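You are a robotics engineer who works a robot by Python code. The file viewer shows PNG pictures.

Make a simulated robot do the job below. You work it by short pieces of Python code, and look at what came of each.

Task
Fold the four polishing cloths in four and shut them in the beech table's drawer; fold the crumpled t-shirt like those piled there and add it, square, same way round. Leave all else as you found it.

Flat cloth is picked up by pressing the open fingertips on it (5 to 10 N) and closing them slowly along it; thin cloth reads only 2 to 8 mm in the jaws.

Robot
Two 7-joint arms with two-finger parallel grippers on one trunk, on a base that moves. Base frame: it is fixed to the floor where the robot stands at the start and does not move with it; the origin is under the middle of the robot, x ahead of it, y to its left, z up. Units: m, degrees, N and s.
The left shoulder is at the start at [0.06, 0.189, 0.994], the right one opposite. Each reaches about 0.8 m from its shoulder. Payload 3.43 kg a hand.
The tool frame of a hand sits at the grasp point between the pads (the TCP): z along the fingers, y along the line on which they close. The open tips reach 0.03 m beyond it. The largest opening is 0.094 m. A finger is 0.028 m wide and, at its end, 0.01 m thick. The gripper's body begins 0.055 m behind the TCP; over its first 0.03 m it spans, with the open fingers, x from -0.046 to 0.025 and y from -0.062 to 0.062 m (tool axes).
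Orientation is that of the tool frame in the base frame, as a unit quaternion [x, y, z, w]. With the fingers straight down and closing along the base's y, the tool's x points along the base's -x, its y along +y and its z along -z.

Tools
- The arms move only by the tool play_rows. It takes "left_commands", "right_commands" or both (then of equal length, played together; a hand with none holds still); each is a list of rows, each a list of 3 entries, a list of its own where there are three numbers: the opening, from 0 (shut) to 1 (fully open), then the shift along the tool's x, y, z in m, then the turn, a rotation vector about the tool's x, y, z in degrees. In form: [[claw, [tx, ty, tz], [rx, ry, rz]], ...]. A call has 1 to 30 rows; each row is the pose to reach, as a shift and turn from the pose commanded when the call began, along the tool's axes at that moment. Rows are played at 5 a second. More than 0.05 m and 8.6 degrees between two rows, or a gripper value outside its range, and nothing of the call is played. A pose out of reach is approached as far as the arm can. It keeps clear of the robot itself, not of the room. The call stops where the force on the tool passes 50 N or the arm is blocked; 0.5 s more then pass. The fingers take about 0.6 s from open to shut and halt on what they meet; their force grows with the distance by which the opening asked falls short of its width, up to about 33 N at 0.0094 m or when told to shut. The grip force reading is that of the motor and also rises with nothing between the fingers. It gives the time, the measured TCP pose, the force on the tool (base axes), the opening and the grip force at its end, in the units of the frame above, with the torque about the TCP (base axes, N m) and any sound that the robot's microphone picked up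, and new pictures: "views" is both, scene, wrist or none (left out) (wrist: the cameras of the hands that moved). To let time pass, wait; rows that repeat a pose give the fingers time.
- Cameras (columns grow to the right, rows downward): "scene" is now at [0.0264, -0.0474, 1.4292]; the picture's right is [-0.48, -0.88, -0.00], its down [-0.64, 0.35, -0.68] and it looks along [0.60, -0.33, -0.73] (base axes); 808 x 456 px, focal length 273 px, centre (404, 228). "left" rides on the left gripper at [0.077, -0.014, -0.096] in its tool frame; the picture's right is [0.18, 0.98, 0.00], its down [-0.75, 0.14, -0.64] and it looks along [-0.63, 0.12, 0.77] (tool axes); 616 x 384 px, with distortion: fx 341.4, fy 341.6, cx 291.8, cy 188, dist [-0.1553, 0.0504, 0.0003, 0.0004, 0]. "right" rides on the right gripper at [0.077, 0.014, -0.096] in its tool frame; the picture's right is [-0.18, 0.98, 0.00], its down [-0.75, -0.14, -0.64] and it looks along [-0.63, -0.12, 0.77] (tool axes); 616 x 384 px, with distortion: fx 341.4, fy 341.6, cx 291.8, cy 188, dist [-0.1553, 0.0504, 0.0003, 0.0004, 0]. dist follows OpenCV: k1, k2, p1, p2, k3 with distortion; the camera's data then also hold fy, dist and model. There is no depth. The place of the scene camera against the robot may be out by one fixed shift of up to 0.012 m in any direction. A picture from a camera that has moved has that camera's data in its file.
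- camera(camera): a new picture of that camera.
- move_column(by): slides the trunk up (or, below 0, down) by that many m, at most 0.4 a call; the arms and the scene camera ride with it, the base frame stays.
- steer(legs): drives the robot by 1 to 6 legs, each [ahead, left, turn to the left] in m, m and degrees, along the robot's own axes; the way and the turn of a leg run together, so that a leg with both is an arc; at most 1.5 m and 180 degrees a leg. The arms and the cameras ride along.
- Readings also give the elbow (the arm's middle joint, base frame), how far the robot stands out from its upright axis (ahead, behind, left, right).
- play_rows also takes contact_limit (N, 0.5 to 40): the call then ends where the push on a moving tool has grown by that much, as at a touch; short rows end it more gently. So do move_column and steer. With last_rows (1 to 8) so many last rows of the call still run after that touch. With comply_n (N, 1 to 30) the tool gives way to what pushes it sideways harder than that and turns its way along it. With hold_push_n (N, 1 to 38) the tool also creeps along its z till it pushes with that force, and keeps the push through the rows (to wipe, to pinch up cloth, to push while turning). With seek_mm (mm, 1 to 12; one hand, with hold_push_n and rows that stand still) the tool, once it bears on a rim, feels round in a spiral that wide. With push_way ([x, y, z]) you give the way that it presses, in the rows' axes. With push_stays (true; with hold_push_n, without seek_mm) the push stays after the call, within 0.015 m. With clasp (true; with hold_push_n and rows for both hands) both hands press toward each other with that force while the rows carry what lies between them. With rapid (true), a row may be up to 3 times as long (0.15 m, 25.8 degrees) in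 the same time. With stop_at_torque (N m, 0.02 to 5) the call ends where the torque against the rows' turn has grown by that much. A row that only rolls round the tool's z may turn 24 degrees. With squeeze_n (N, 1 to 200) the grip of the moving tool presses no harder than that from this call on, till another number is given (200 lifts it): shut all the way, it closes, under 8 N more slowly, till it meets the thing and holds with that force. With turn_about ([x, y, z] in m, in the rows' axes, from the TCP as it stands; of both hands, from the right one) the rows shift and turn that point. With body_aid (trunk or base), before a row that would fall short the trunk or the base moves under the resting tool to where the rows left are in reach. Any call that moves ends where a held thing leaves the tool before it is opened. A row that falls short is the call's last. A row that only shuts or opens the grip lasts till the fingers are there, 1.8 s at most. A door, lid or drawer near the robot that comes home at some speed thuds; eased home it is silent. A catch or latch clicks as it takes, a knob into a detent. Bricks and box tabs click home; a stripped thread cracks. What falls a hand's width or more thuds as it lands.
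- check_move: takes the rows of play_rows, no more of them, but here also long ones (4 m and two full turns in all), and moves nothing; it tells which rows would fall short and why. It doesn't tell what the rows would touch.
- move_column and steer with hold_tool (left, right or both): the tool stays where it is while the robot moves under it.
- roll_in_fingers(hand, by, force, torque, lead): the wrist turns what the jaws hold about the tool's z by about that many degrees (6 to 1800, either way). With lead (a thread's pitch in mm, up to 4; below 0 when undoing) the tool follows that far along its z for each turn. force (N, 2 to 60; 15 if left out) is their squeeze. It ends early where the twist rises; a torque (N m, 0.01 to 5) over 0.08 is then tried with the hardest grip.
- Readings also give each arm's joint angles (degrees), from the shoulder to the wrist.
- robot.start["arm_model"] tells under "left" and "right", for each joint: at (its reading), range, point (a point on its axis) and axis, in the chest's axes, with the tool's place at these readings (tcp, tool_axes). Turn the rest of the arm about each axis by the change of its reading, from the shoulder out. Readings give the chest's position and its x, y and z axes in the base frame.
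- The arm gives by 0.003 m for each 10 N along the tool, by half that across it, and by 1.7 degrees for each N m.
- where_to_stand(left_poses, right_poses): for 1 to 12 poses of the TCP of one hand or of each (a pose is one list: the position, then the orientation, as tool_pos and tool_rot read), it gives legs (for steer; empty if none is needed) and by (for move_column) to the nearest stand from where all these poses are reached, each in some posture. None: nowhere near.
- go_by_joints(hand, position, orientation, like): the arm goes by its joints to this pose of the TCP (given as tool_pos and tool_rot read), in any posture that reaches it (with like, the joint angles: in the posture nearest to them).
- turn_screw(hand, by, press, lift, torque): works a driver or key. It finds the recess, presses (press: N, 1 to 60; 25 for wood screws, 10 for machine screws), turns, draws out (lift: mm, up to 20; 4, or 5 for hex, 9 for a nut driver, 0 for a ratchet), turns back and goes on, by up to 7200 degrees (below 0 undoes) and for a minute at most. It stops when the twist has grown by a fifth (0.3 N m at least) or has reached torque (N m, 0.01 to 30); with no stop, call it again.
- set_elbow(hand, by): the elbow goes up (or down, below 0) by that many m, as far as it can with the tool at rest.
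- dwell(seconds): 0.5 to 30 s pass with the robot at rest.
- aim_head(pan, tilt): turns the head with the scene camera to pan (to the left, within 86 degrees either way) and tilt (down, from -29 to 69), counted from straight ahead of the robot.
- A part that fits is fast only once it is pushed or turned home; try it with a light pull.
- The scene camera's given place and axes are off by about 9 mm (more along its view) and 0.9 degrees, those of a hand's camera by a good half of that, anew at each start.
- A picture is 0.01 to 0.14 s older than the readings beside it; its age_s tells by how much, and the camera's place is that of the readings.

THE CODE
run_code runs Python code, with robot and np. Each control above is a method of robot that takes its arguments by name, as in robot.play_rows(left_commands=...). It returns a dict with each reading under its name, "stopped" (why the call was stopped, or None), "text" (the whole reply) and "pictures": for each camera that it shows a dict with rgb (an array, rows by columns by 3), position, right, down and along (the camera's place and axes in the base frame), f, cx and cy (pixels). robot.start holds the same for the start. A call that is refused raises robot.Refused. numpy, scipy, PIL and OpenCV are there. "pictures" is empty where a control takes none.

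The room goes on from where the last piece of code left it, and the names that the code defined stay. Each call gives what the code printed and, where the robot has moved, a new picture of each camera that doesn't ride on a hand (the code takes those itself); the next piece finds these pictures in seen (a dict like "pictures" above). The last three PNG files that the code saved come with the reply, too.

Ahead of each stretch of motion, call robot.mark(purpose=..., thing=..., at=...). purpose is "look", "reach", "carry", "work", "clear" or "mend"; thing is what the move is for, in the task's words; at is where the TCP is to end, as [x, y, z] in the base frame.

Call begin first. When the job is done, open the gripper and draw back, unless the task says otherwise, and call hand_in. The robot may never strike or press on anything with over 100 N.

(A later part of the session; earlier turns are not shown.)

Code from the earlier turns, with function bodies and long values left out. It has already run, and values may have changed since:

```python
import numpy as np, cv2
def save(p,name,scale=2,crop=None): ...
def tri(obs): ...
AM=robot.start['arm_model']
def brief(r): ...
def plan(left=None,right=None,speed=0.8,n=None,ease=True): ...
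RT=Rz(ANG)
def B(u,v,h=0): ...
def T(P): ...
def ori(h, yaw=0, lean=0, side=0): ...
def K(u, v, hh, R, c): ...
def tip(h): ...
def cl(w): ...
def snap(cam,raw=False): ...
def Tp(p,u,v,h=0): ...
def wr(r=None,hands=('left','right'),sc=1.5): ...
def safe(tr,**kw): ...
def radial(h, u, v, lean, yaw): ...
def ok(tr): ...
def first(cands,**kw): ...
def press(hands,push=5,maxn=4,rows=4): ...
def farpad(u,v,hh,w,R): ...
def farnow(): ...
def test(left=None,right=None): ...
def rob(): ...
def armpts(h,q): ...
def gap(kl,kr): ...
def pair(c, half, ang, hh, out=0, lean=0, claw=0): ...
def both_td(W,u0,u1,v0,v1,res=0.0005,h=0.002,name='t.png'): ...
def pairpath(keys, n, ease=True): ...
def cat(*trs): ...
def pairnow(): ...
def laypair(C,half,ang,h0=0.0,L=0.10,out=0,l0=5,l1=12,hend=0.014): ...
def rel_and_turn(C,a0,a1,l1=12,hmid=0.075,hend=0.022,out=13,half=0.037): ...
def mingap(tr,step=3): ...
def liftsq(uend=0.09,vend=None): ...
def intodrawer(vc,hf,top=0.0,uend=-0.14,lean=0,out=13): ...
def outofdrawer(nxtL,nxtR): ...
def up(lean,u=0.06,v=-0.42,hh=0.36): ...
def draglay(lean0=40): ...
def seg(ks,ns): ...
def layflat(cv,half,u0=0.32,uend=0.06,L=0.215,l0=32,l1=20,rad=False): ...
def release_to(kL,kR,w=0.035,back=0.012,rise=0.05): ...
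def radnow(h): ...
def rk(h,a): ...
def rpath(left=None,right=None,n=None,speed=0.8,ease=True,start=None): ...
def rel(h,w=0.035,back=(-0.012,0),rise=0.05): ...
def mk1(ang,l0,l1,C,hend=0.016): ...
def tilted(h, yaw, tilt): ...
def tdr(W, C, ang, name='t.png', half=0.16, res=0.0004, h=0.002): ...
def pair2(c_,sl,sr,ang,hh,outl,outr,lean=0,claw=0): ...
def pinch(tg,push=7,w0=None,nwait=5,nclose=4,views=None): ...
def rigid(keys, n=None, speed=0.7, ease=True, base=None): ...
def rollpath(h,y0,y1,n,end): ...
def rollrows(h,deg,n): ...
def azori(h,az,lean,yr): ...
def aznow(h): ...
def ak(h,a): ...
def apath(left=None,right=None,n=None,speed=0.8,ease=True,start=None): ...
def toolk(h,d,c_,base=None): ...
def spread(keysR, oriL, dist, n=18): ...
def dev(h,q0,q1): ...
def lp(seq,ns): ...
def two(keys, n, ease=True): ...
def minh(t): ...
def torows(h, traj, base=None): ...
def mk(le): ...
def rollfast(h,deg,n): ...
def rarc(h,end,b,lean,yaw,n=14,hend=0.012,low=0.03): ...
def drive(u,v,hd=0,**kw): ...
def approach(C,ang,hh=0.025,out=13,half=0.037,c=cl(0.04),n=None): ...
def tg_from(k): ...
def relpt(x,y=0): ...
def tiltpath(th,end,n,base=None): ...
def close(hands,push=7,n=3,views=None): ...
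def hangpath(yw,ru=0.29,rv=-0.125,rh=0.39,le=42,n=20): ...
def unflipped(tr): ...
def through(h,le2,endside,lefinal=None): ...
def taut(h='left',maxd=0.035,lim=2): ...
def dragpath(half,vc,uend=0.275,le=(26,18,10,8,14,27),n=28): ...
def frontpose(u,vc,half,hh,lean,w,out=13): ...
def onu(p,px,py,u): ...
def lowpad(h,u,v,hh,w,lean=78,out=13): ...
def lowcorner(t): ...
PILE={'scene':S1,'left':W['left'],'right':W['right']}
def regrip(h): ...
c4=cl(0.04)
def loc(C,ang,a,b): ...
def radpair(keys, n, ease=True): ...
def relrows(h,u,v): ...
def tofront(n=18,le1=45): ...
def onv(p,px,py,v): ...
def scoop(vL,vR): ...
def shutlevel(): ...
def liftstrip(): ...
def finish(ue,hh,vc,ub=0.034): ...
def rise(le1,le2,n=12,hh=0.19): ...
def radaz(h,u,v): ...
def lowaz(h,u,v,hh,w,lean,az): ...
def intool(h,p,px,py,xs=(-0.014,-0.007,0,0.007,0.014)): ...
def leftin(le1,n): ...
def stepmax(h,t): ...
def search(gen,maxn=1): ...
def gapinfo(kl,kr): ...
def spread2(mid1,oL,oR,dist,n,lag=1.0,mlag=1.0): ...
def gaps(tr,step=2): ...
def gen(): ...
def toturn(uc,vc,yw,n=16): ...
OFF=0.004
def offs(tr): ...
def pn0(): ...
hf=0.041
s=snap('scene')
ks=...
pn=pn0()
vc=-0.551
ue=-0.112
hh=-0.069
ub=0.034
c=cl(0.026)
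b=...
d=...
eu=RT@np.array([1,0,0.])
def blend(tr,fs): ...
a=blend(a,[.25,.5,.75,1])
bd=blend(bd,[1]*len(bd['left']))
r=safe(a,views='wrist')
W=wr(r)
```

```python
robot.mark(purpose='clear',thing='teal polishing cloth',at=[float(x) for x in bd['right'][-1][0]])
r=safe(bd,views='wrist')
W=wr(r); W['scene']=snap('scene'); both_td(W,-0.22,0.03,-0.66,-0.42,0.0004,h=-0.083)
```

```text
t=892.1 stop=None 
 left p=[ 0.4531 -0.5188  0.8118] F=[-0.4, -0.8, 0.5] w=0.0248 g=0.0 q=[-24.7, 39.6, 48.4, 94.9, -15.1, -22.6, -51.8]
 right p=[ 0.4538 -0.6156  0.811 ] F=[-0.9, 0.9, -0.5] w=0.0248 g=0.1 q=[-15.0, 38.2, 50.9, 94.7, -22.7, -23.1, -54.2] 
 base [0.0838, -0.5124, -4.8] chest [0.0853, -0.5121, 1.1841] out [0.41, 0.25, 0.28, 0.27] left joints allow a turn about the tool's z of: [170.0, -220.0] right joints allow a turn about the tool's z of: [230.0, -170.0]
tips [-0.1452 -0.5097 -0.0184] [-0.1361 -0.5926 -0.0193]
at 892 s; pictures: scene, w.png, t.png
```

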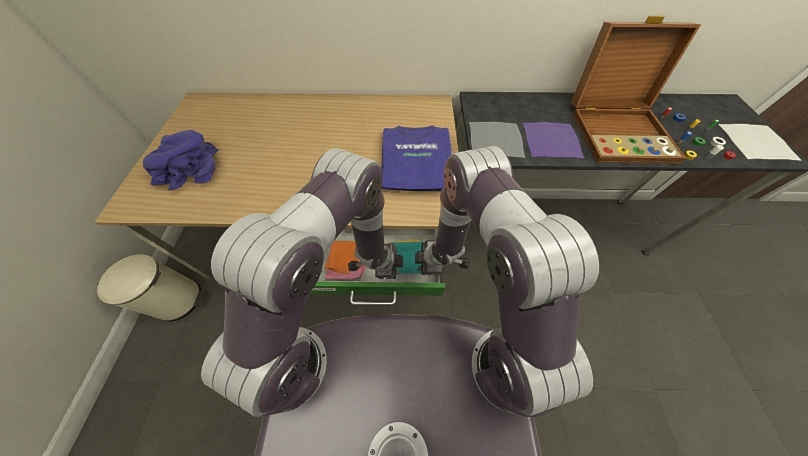

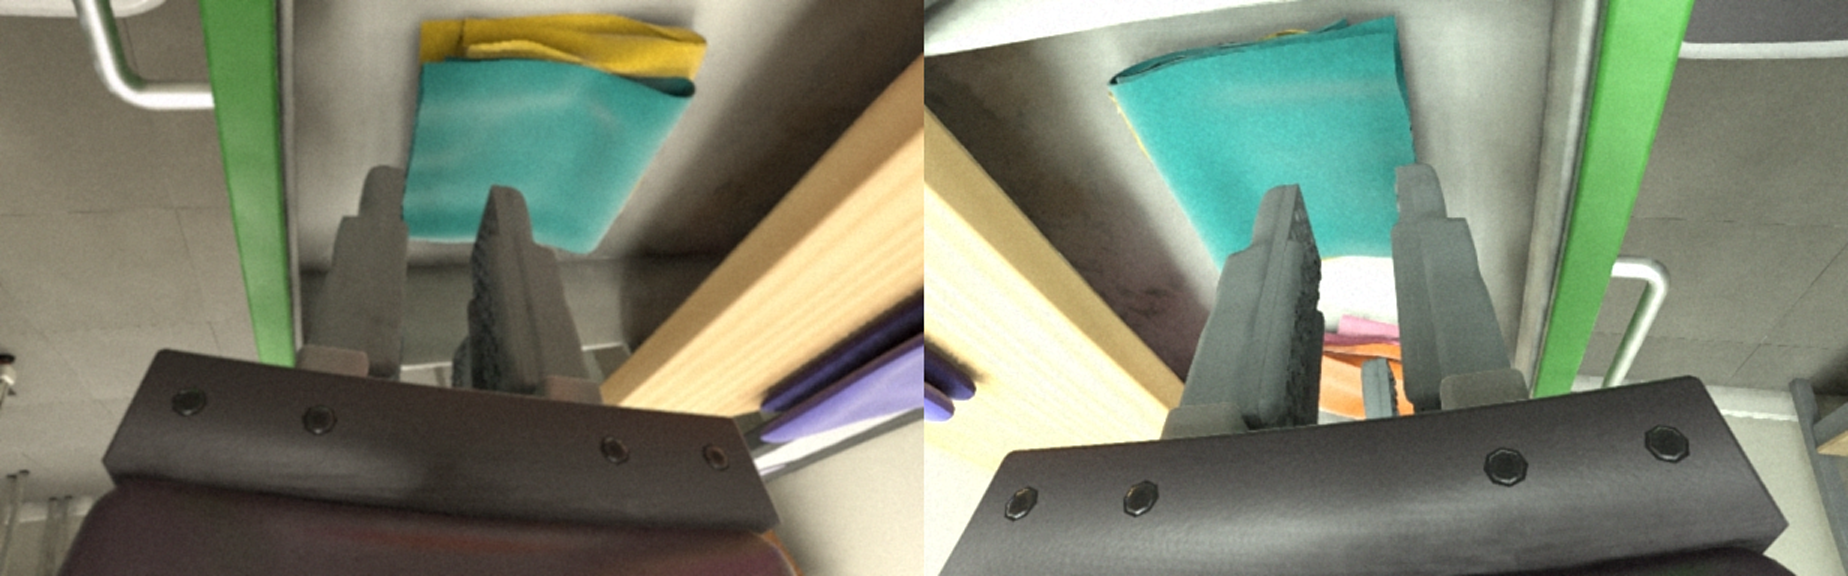

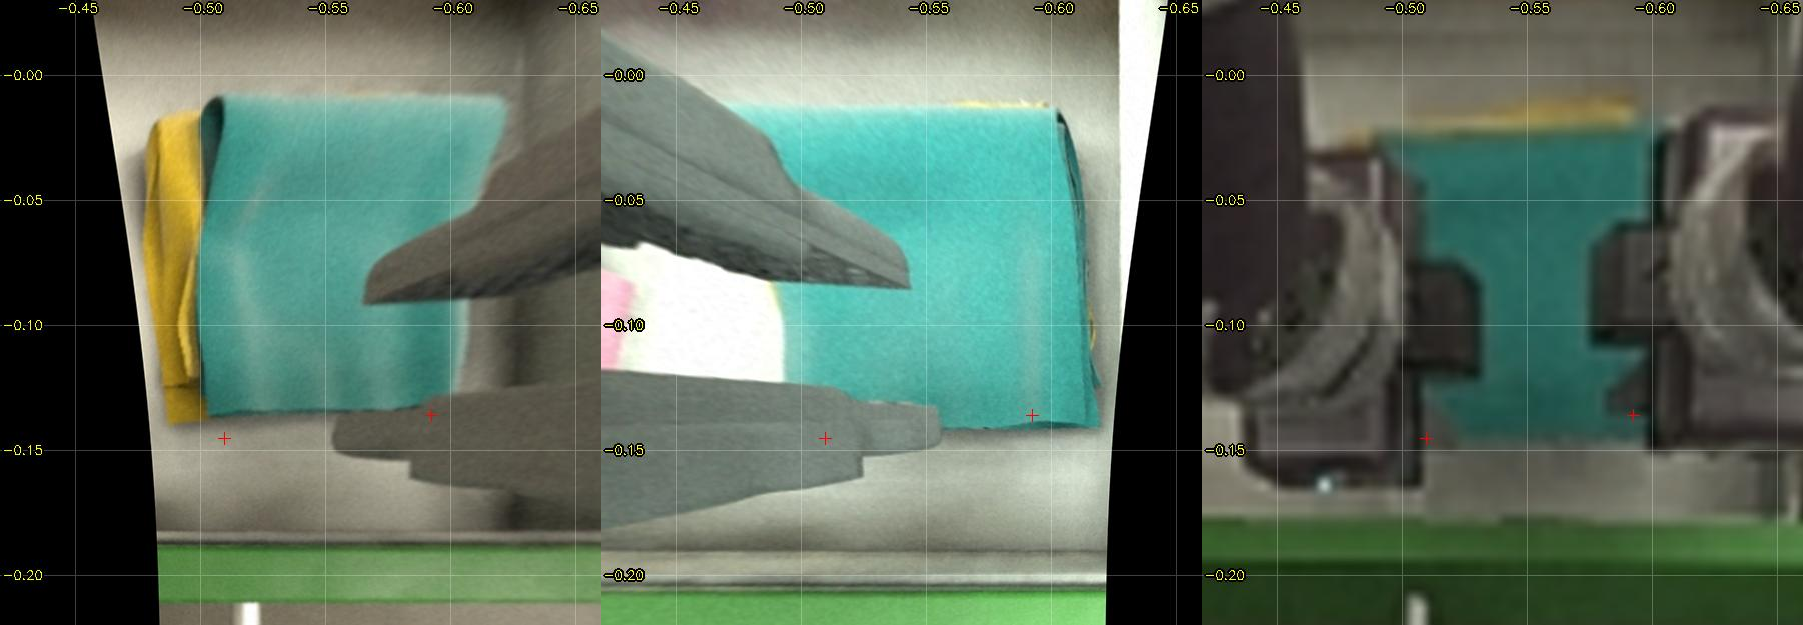

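```python
robot.mark(purpose='clear',thing='teal polishing cloth',at=[float(x) for x in B(-0.05,-0.68,0.22)])
r=first([rise(20,15),rise(20,15,16),rise(25,20,16),rise(15,10,16)],views='wrist')
W=wr(r); s=snap('scene'); save(s,'s.png',7,crop=(290,215,460,310))
```

```text
variant 0
t=895.5 stop=None 
 left p=[ 0.5585 -0.4031  1.0209] F=[0.0, -0.8, 0.3] w=0.0396 g=0.1 q=[-5.7, 12.5, 31.9, 101.8, -0.1, 18.5, -84.6]
 right p=[ 0.551  -0.7039  1.0212] F=[-0.5, 0.7, 0.0] w=0.0376 g=0.1 q=[-4.9, 14.5, 32.6, 96.5, 0.8, 21.2, -85.7] 
 base [0.0838, -0.5124, -4.8] chest [0.0856, -0.5119, 1.1802] out [0.52, 0.25, 0.26, 0.26] left joints allow a turn about the tool's z of: [80.0, -250.0] right joints allow a turn about the tool's z of: [250.0, -80.0]
tips [-0.0499 -0.3792  0.19  ] [-0.0313 -0.6779  0.1902]
at 896 s; pictures: scene, w.png, s.png
```

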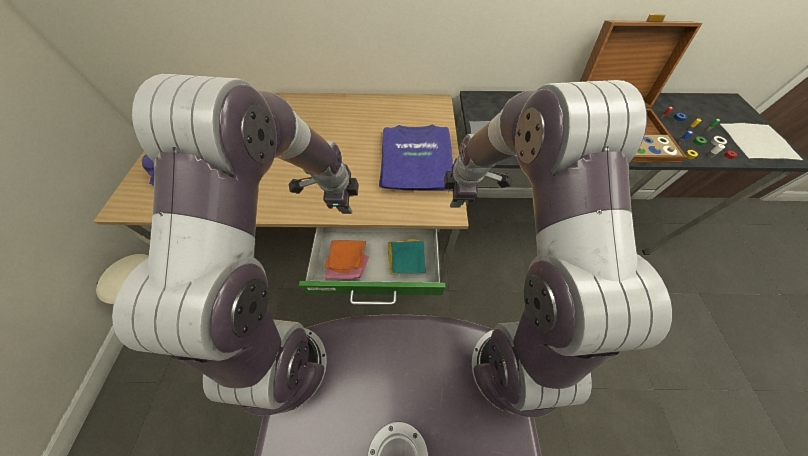

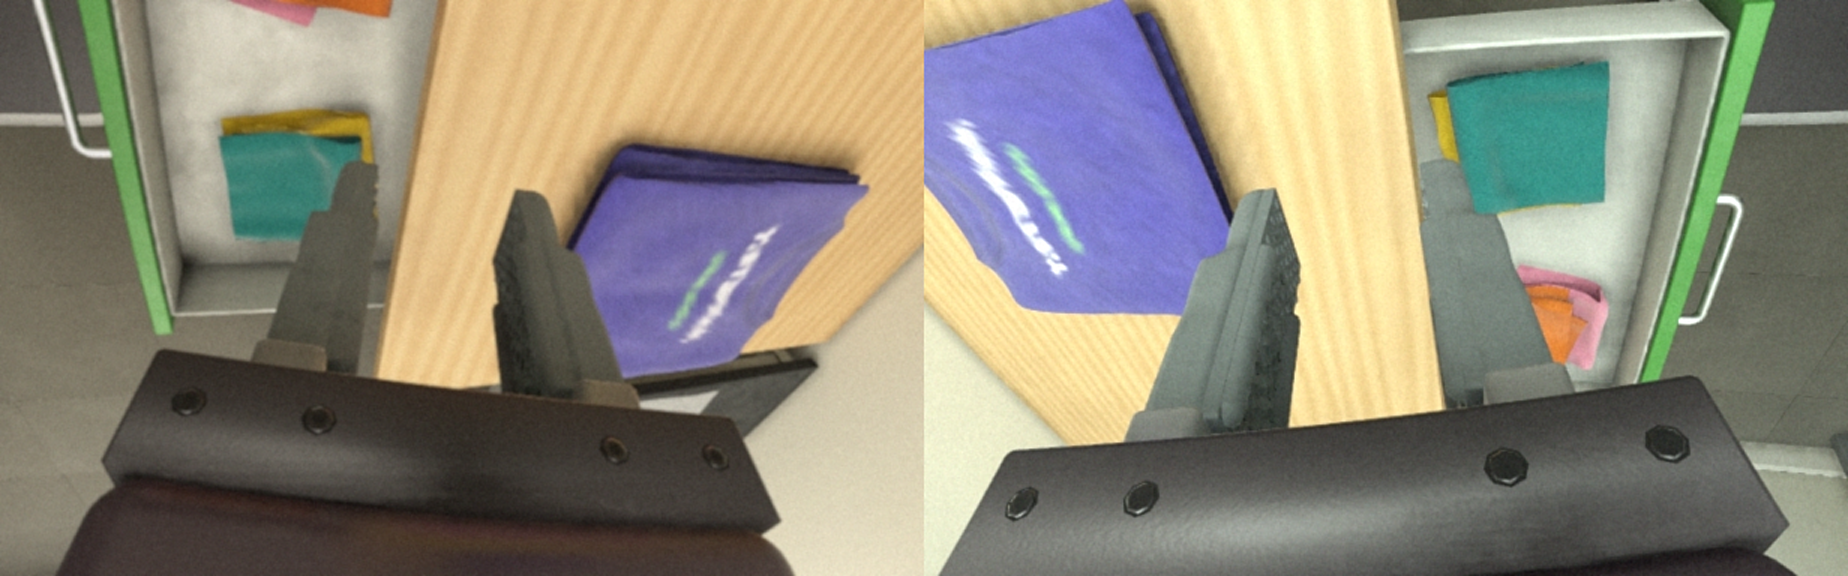

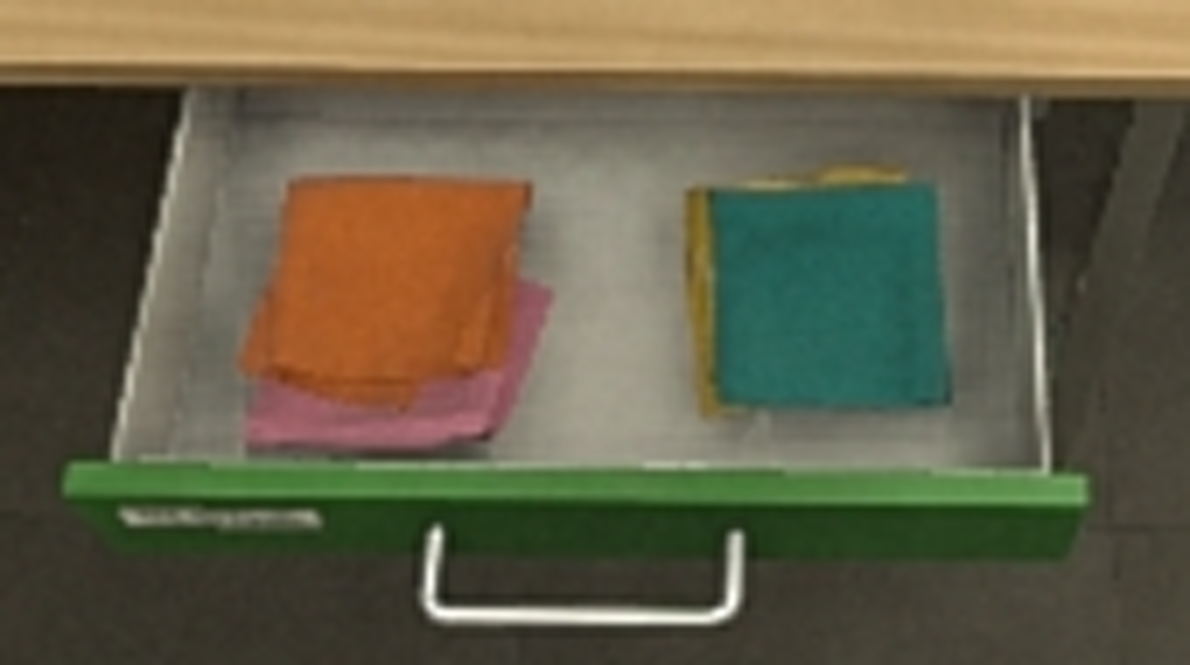

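```python
X,e=tri([(s,290+738/7,215+616/7),(W['left'],80/1.5,154/1.5),(W['right'],(1739-924)/1.5,200/1.5)]);print(T(X),e)
X,e=tri([(s,290+428/7,215+612/7),(W['right'],(1700-924)/1.5,321/1.5)]);print(T(X),e)
for le in (0,10,20):
  for h in ('left','right'):
    tr=plan(**{h:[K(-0.2,-0.44 if h=='left' else -0.5,0.08,ori(h,0,le),cl(0.03)),K(-0.246,-0.434,-0.0,ori(h,0,le),cl(0.03)),K(-0.246,-0.434,-0.084,ori(h,0,le),cl(0.03))]})
    print(h,le,ok(tr)[1][:300])
```

```text
[-0.2459 -0.51   -0.0758] [array([ 0.1, -2.1]), array([-7.4, -2.3]), array([-0.6, -3.4])]
[-0.2505 -0.3662 -0.0752] [array([-0.2, -0.3]), array([ 0.7, -0.5])]
left 0 every row is in reach
right 0 every row is in reach
left 10 every row is in reach
right 10 every row is in reach
left 20 left hand would fall short: row 9, 10, 11, 12 (row 9: the arm would meet the robot's body; short by 0.01 m and 0.0 degrees; another posture of the arm reaches the last pose; with body_aid the robot looks for a place from which the rows are in reach)
right 20 right hand would fall short: row 12, 13, 14, 15 (row 12: the arm would meet the robot's body; short by 0.03 m and 0.0 degrees; another posture of the arm reaches the last pose; with body_aid the robot looks for a place from which the rows are in reach)
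at 896 s; pictures: scene
```

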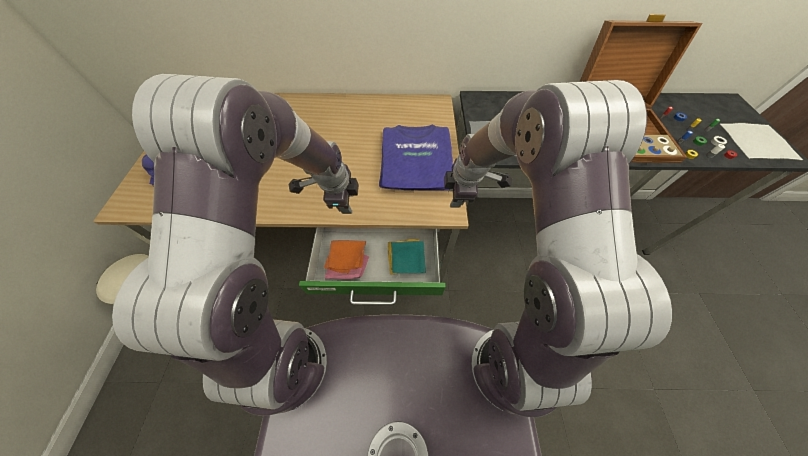

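```python
R10=ori('left',0,10)
k=K(-0.248,-0.436,-0.086,R10,cl(0.028))
robot.mark(purpose='reach',thing="beech table's drawer",at=[float(x) for x in k[0]])
tr=plan(left=[K(-0.2,-0.43,0.09,R10,cl(0.03)),K(-0.25,-0.436,0.0,R10,cl(0.028)),K(-0.251,-0.436,-0.045,R10,cl(0.028))],speed=0.7)
r=safe(tr,views='wrist');W=wr(r,hands=('left',),sc=2)
```

```text
t=898.8 stop=None 
 left p=[ 0.3554 -0.4435  0.7866] F=[0.1, -0.8, 0.4] w=0.0267 g=0.0 q=[-30.1, 11.3, 94.3, 77.6, -156.9, 12.9, 96.9]
 right p=[ 0.5512 -0.7044  1.0212] F=[-0.6, 0.8, 0.1] w=0.0376 g=0.0 q=[-4.9, 17.2, 27.9, 99.5, 0.9, 20.1, -85.8] 
 base [0.0838, -0.5124, -4.8] chest [0.0855, -0.5123, 1.1811] out [0.52, 0.25, 0.28, 0.26] left joints allow a turn about the tool's z of: [270.0, -70.0]
tips [-0.2515 -0.4364 -0.045 ] [-0.031  -0.6784  0.1902]
at 899 s; pictures: scene, w.png
```

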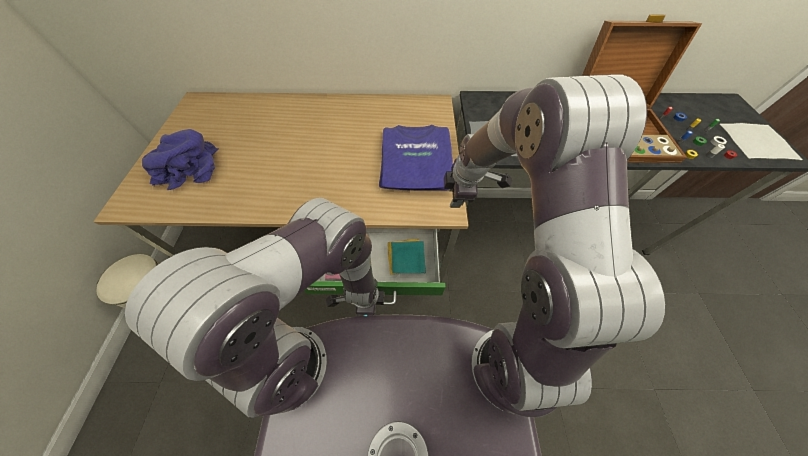

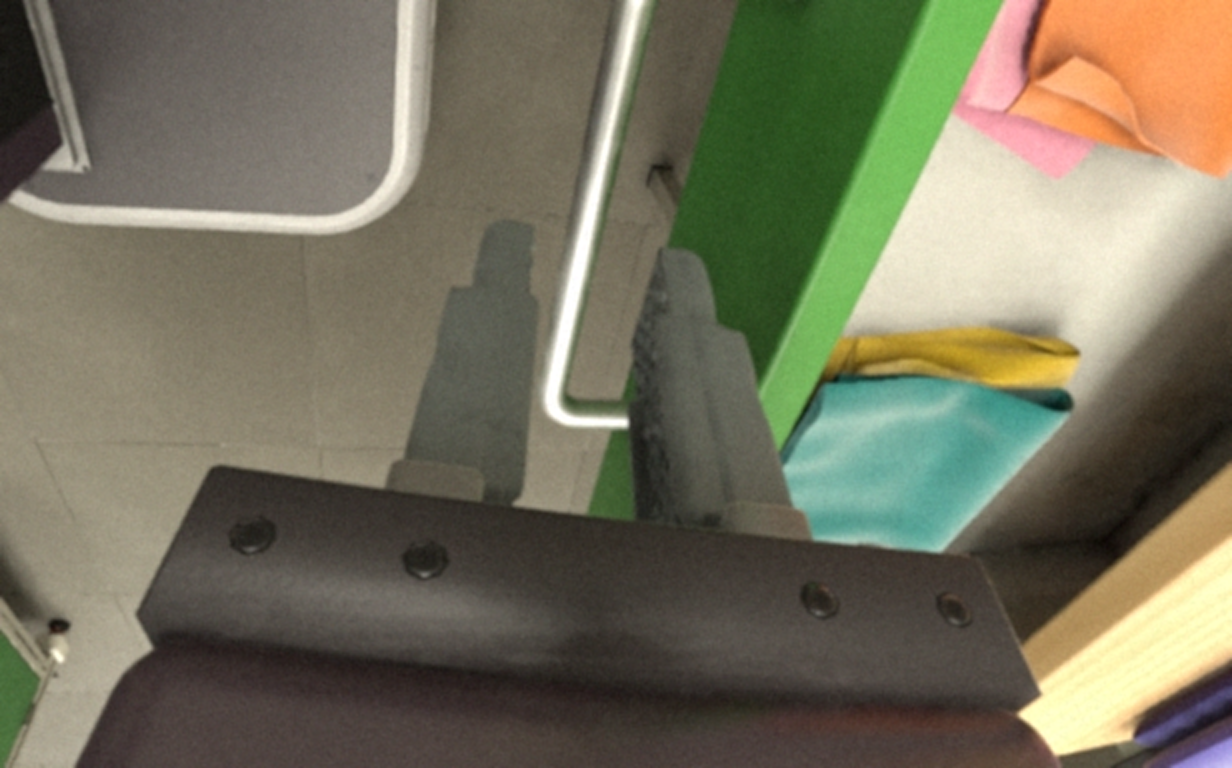

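```python
print(Tp(W['left'],583/2,250/2,-0.074))
def pushtr(le_end,uend=-0.062):
    a=plan(left=[K(-0.2485,-0.436,-0.087,R10,cl(0.026))],n=3)
    us=np.linspace(-0.2485,uend,13)[1:];t=np.arange(1,13)/12;t=0.4*t+0.6*(3*t*t-2*t**3)
    b={'left':[K(-0.2485,-0.436,-0.087,R10,cl(0.016))]+[K(-0.2485+(uend+0.2485)*x,-0.436,-0.087,ori('left',0,10+(le_end-10)*x),cl(0.016)) for x in t]}
    return cat(a,b)
for le in (15,18,20):
    tr=pushtr(le,-0.03);print(le,ok(tr)[1][:400])
```

```text
[-0.2425 -0.4483 -0.074 ]
15 every row is in reach
18 every row is in reach
20 every row is in reach
at 899 s; pictures: scene
```

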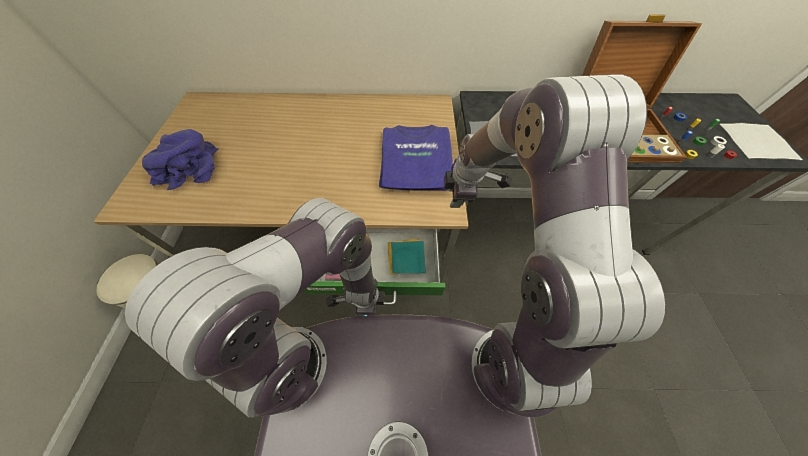

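```python
robot.mark(purpose='work',thing="beech table's drawer",at=[float(x) for x in K(-0.035,-0.436,-0.087,ori('left',0,19),0)[0]])
a=plan(left=[K(-0.2475,-0.436,-0.087,R10,cl(0.026))],n=3)
t=np.arange(1,16)/15;t=0.4*t+0.6*(3*t*t-2*t**3)
b={'left':[K(-0.2475,-0.436,-0.087,R10,cl(0.017))]+[K(-0.2475+(0.2475-0.062)*x,-0.436,-0.087,ori('left',0,10+9*x),cl(0.017)) for x in t]}
r=safe(cat(a,b),comply_n=12)
R19=ori('left',0,19)
if r and not r['stopped']:
    tr={'left':[K(u,-0.436,-0.087,R19,cl(0.017)) for u in np.arange(-0.058,-0.019,0.004)]}
    r=safe(tr,contact_limit=6,views='wrist')
W=wr(r,hands=('left',),sc=2)
```

```text
t=903.0 stop=None 
 left p=[ 0.5392 -0.4583  0.743 ] F=[-2.4, -0.3, -0.7] w=0.0158 g=1.3 q=[-16.5, 47.3, 64.9, 56.9, -145.3, 8.6, 71.4]
 right p=[ 0.5511 -0.7042  1.0214] F=[-0.5, 0.8, 0.0] w=0.0376 g=0.0 q=[-4.9, 17.1, 28.0, 99.6, 0.9, 20.1, -85.8] 
 base [0.0838, -0.5123, -4.8] chest [0.0856, -0.5122, 1.1811] out [0.52, 0.25, 0.27, 0.26] left joints allow a turn about the tool's z of: [260.0, -210.0]
tips [-0.0627 -0.4353 -0.0874] [-0.0311 -0.6782  0.1904]
t=905.9 stop=stopped in row 10 (left hand): the force on the tool changed by as much as was asked; the commanded pose now lies on the row's line, as far along as the tool got 
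 left p=[ 0.5765 -0.4627  0.7438] F=[-2.7, -0.1, -0.6] w=0.0158 g=1.4 q=[-15.4, 56.9, 47.6, 62.5, -135.7, 7.4, 60.6]
 right p=[ 0.5509 -0.7042  1.0214] F=[-0.5, 0.5, 0.0] w=0.0376 g=0.1 q=[-4.9, 17.0, 28.0, 99.7, 0.9, 20.1, -85.8] 
 base [0.0838, -0.5123, -4.8] chest [0.0856, -0.5122, 1.1811] out [0.52, 0.25, 0.27, 0.26] left joints allow a turn about the tool's z of: [250.0, -230.0] heard: click stopped in row 10 (left hand): the force on the tool changed by as much as was asked; the commanded pose now lies on the row's line, as far along as the tool got
tips [-0.025  -0.4361 -0.0866] [-0.0313 -0.6782  0.1904]
at 906 s; pictures: scene, w.png
```

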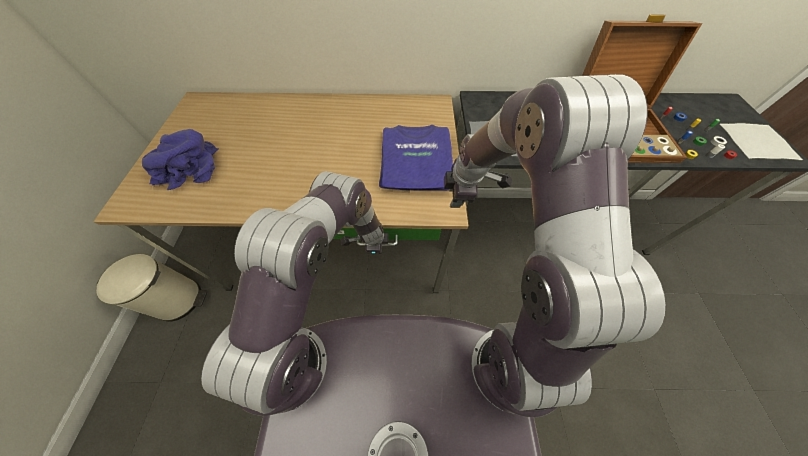

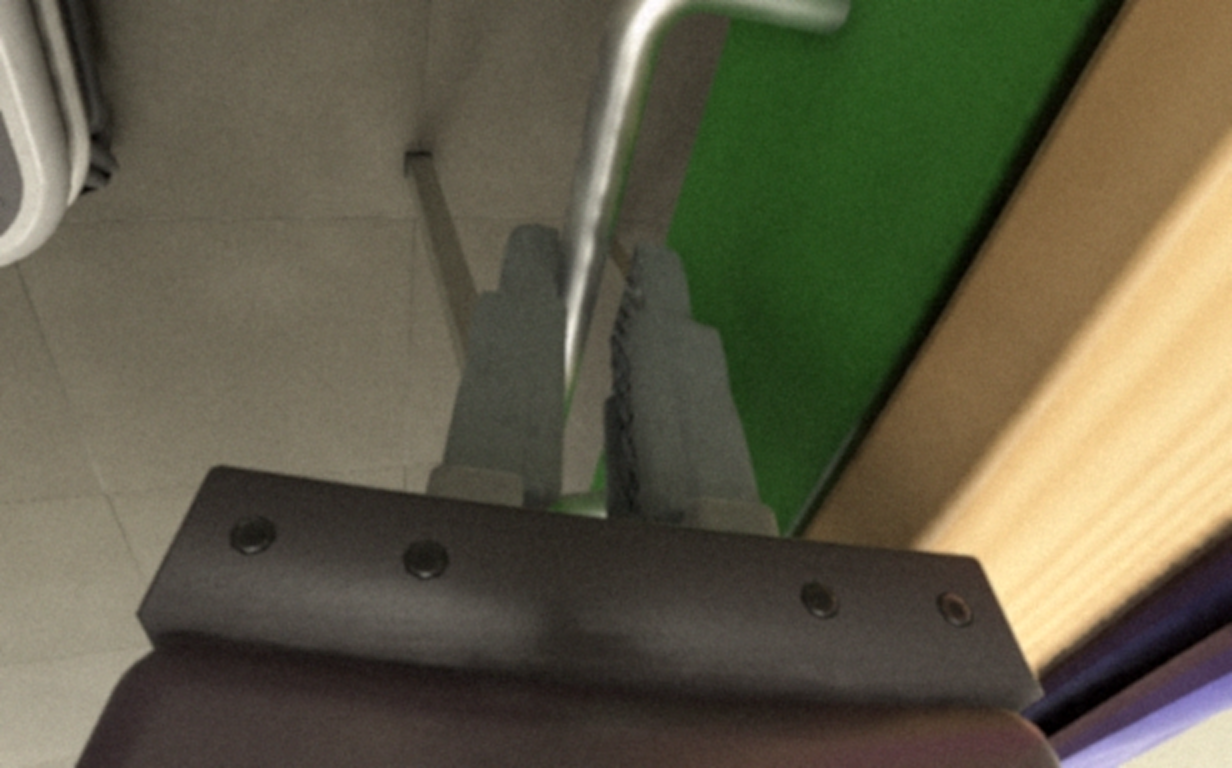

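```python
print(PILE.keys())
save(np.concatenate([PILE['left']['rgb'],PILE['right']['rgb']],1),'w.png',1.5)
both_td(PILE,0.08,0.56,-0.8,-0.38,0.0007,h=0.04)
print(AM['left'])
```

```text
dict_keys(['scene', 'left', 'right'])
{'at': [-34.12, 23.62, 10.25, 90.81, 0.19, 55.08, 34.29], 'range': [[-129.0, 129.0], [-18.0, 155.0], [-26.0, 95.0], [2.0, 147.0], [-164.0, 164.0], [-115.0, 55.0], [-172.0, 172.0]], 'point': [[0.0592, 0.1897, -0.0997], [0.0591, 0.1898, 0.0003], [0.1116, 0.1542, 0.1458], [0.2086, 0.0886, 0.2585], [0.2839, 0.0375, 0.2378], [0.4092, -0.0474, 0.1334], [0.4094, -0.0478, 0.0634]], 'axis': [[-0.0009, 0.0009, 1.0], [0.5609, 0.8279, -0.0003], [0.5609, 0.8279, -0.0003], [0.5609, 0.8279, -0.0003], [-0.6813, 0.4617, 0.568], [0.5593, 0.8289, -0.0029], [-0.0029, 0.0055, 1.0]], 'slides': [False, False, False, False, False, False, False], 'tcp': [0.4098, -0.0485, -0.0716], 'tool_axes': [[-1.0, -0.0048, -0.0028], [-0.0048, 1.0, -0.0055], [0.0029, -0.0055, -1.0]]}
at 906 s; pictures: w.png, t.png
```

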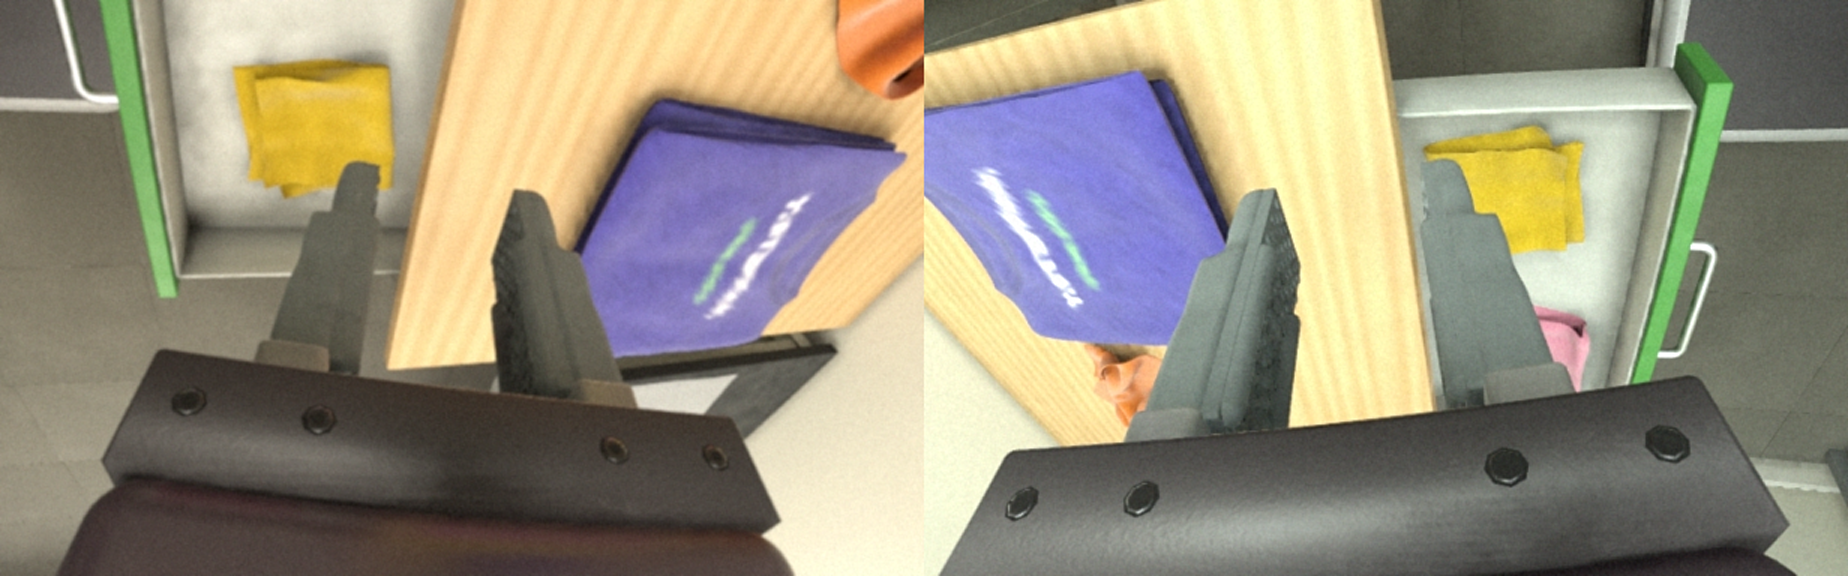

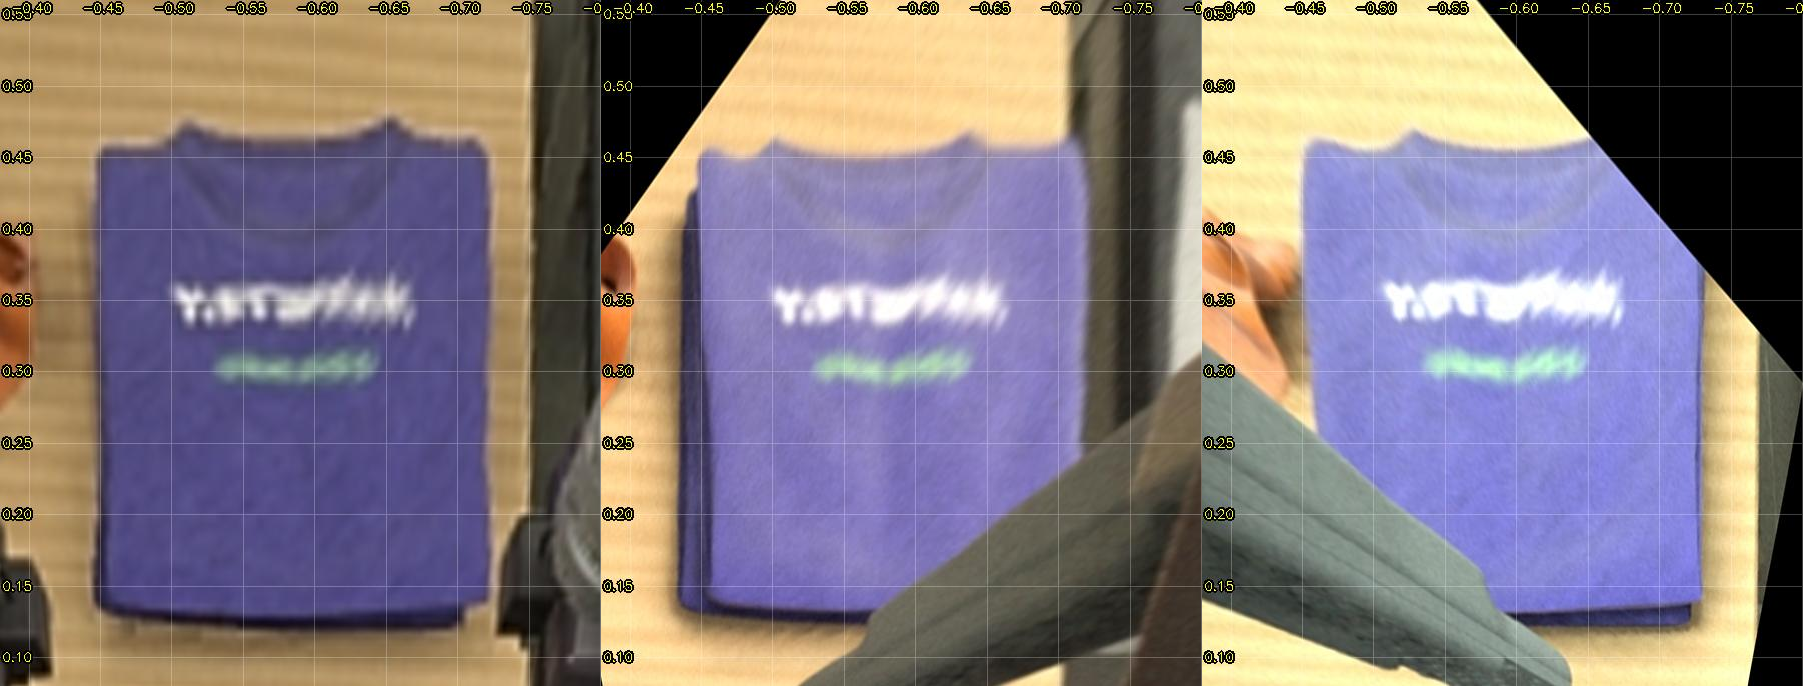

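```python
def gen():
    for dv in (0,0.03,-0.03,0.06,-0.06):
      for le in (15,25,5):
        tr=plan(left=[K(-0.031,-0.436,-0.082,R19,cl(0.026)),K(-0.05,-0.436,-0.045,R19,cl(0.026)),K(-0.065,-0.436+dv*0.5,0.02,ori('left',0,le),c4),K(-0.03,-0.39+dv,0.12,ori('left',0,le),c4)],n=10)
        yield (dv,le),tr
f=search(gen())
c=robot.check_move(left_commands=torows('left',f[0][1]['left']));print(c['text'],[k for k in c])
```

```text
found [(0, 15)]
every row is in reach ['stopped', 'text', 'every row is in reach', 'pictures']
at 906 s; pictures: scene
```

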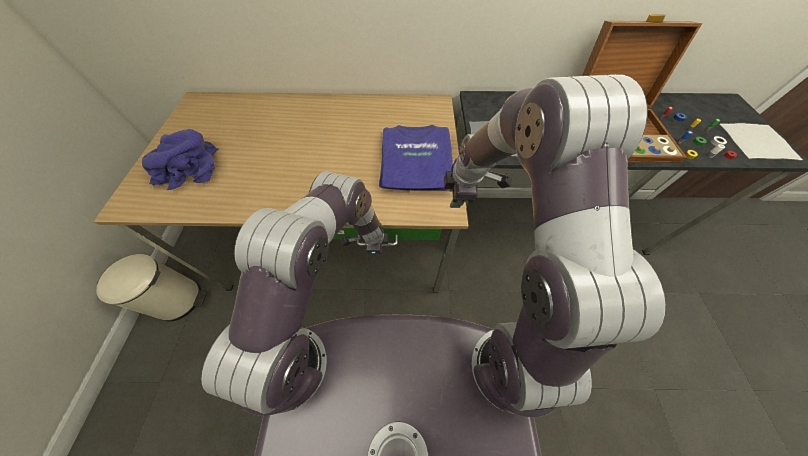

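```python
tr=plan(left=[K(-0.031,-0.436,-0.082,R19,cl(0.026)),K(-0.05,-0.436,-0.045,R19,cl(0.026)),K(-0.065,-0.436,0.02,ori('left',0,17),c4),K(-0.03,-0.41,0.12,ori('left',0,14),c4),K(-0.03,-0.37,0.20,radial('left',-0.03,-0.37,15,0),c4)],n=14)
robot.mark(purpose='clear',thing="beech table's drawer",at=[float(x) for x in tr['left'][-1][0]])
r=safe(tr)
s=snap('scene'); save(s,'s.png',4,crop=(290,110,490,300))
```

```text
t=909.5 stop=None 
 left p=[ 0.5767 -0.3954  1.0311] F=[0.0, -0.8, 0.4] w=0.0389 g=0.1 q=[-4.2, 37.9, -14.9, 124.6, -0.1, 16.8, -86.0]
 right p=[ 0.5511 -0.7041  1.0213] F=[-0.5, 0.6, 0.1] w=0.0376 g=0.0 q=[-4.9, 16.9, 28.4, 99.3, 0.9, 20.2, -85.8] 
 base [0.0838, -0.5124, -4.8] chest [0.0858, -0.512, 1.1814] out [0.52, 0.25, 0.26, 0.26] left joints allow a turn about the tool's z of: [80.0, -260.0]
tips [-0.0323 -0.3698  0.2002] [-0.0312 -0.6781  0.1903]
at 909 s; pictures: scene, s.png
```

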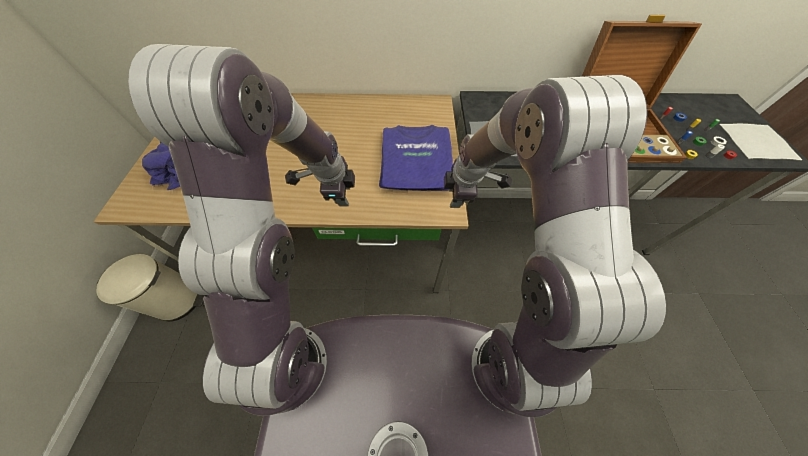

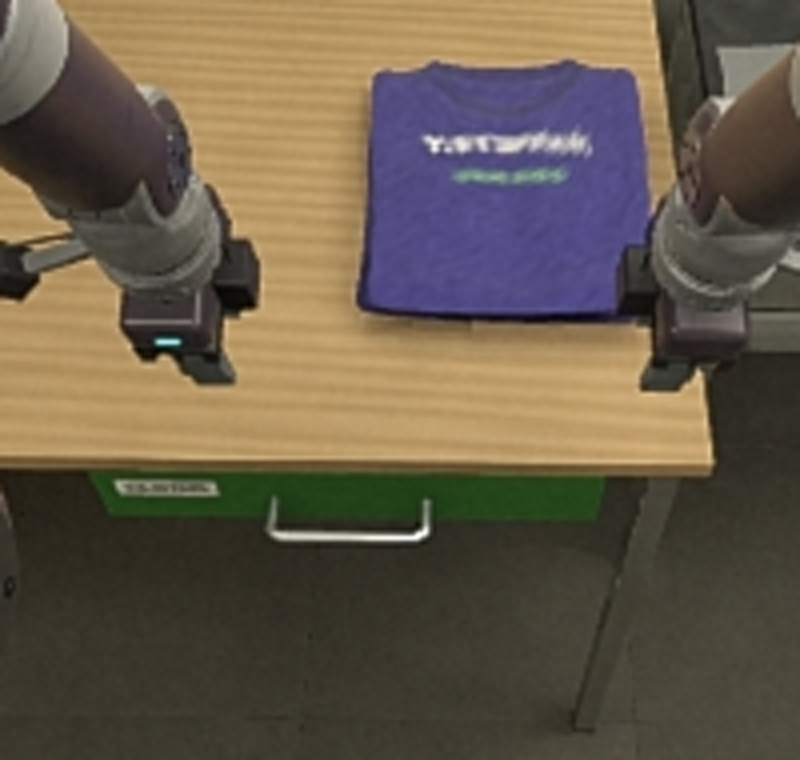

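```python
robot.mark(purpose='reach',thing='crumpled t-shirt',at=[float(x) for x in B(0.19,0.33,0.23)])
r=drive(-0.30,0.19);brief(r)
W=wr(); s=snap('scene'); save(s,'s.png',2)
print(tip('left'),tip('right'))
```

```text
stopped None rob [-0.3069  0.2013  1.1   ]
t=913.7 stop=None 
 left p=[0.8483 0.3206 1.0316] F=[0.2, -0.7, 0.2] w=0.0389 g=0.1 q=[-4.2, 37.9, -14.9, 124.6, -0.3, 16.9, -85.7]
 right p=[0.8275 0.0115 1.0215] F=[-0.6, 0.6, 0.0] w=0.0376 g=0.1 q=[-4.9, 16.8, 28.4, 99.4, 0.9, 20.1, -85.8] 
 base [0.3609, 0.1962, -3.9] chest [0.3593, 0.1963, 1.1814] out [0.52, 0.25, 0.26, 0.26]
[0.1758 0.3673 0.2007] [0.1819 0.059  0.1906]
at 914 s; pictures: scene, w.png, s.png
```

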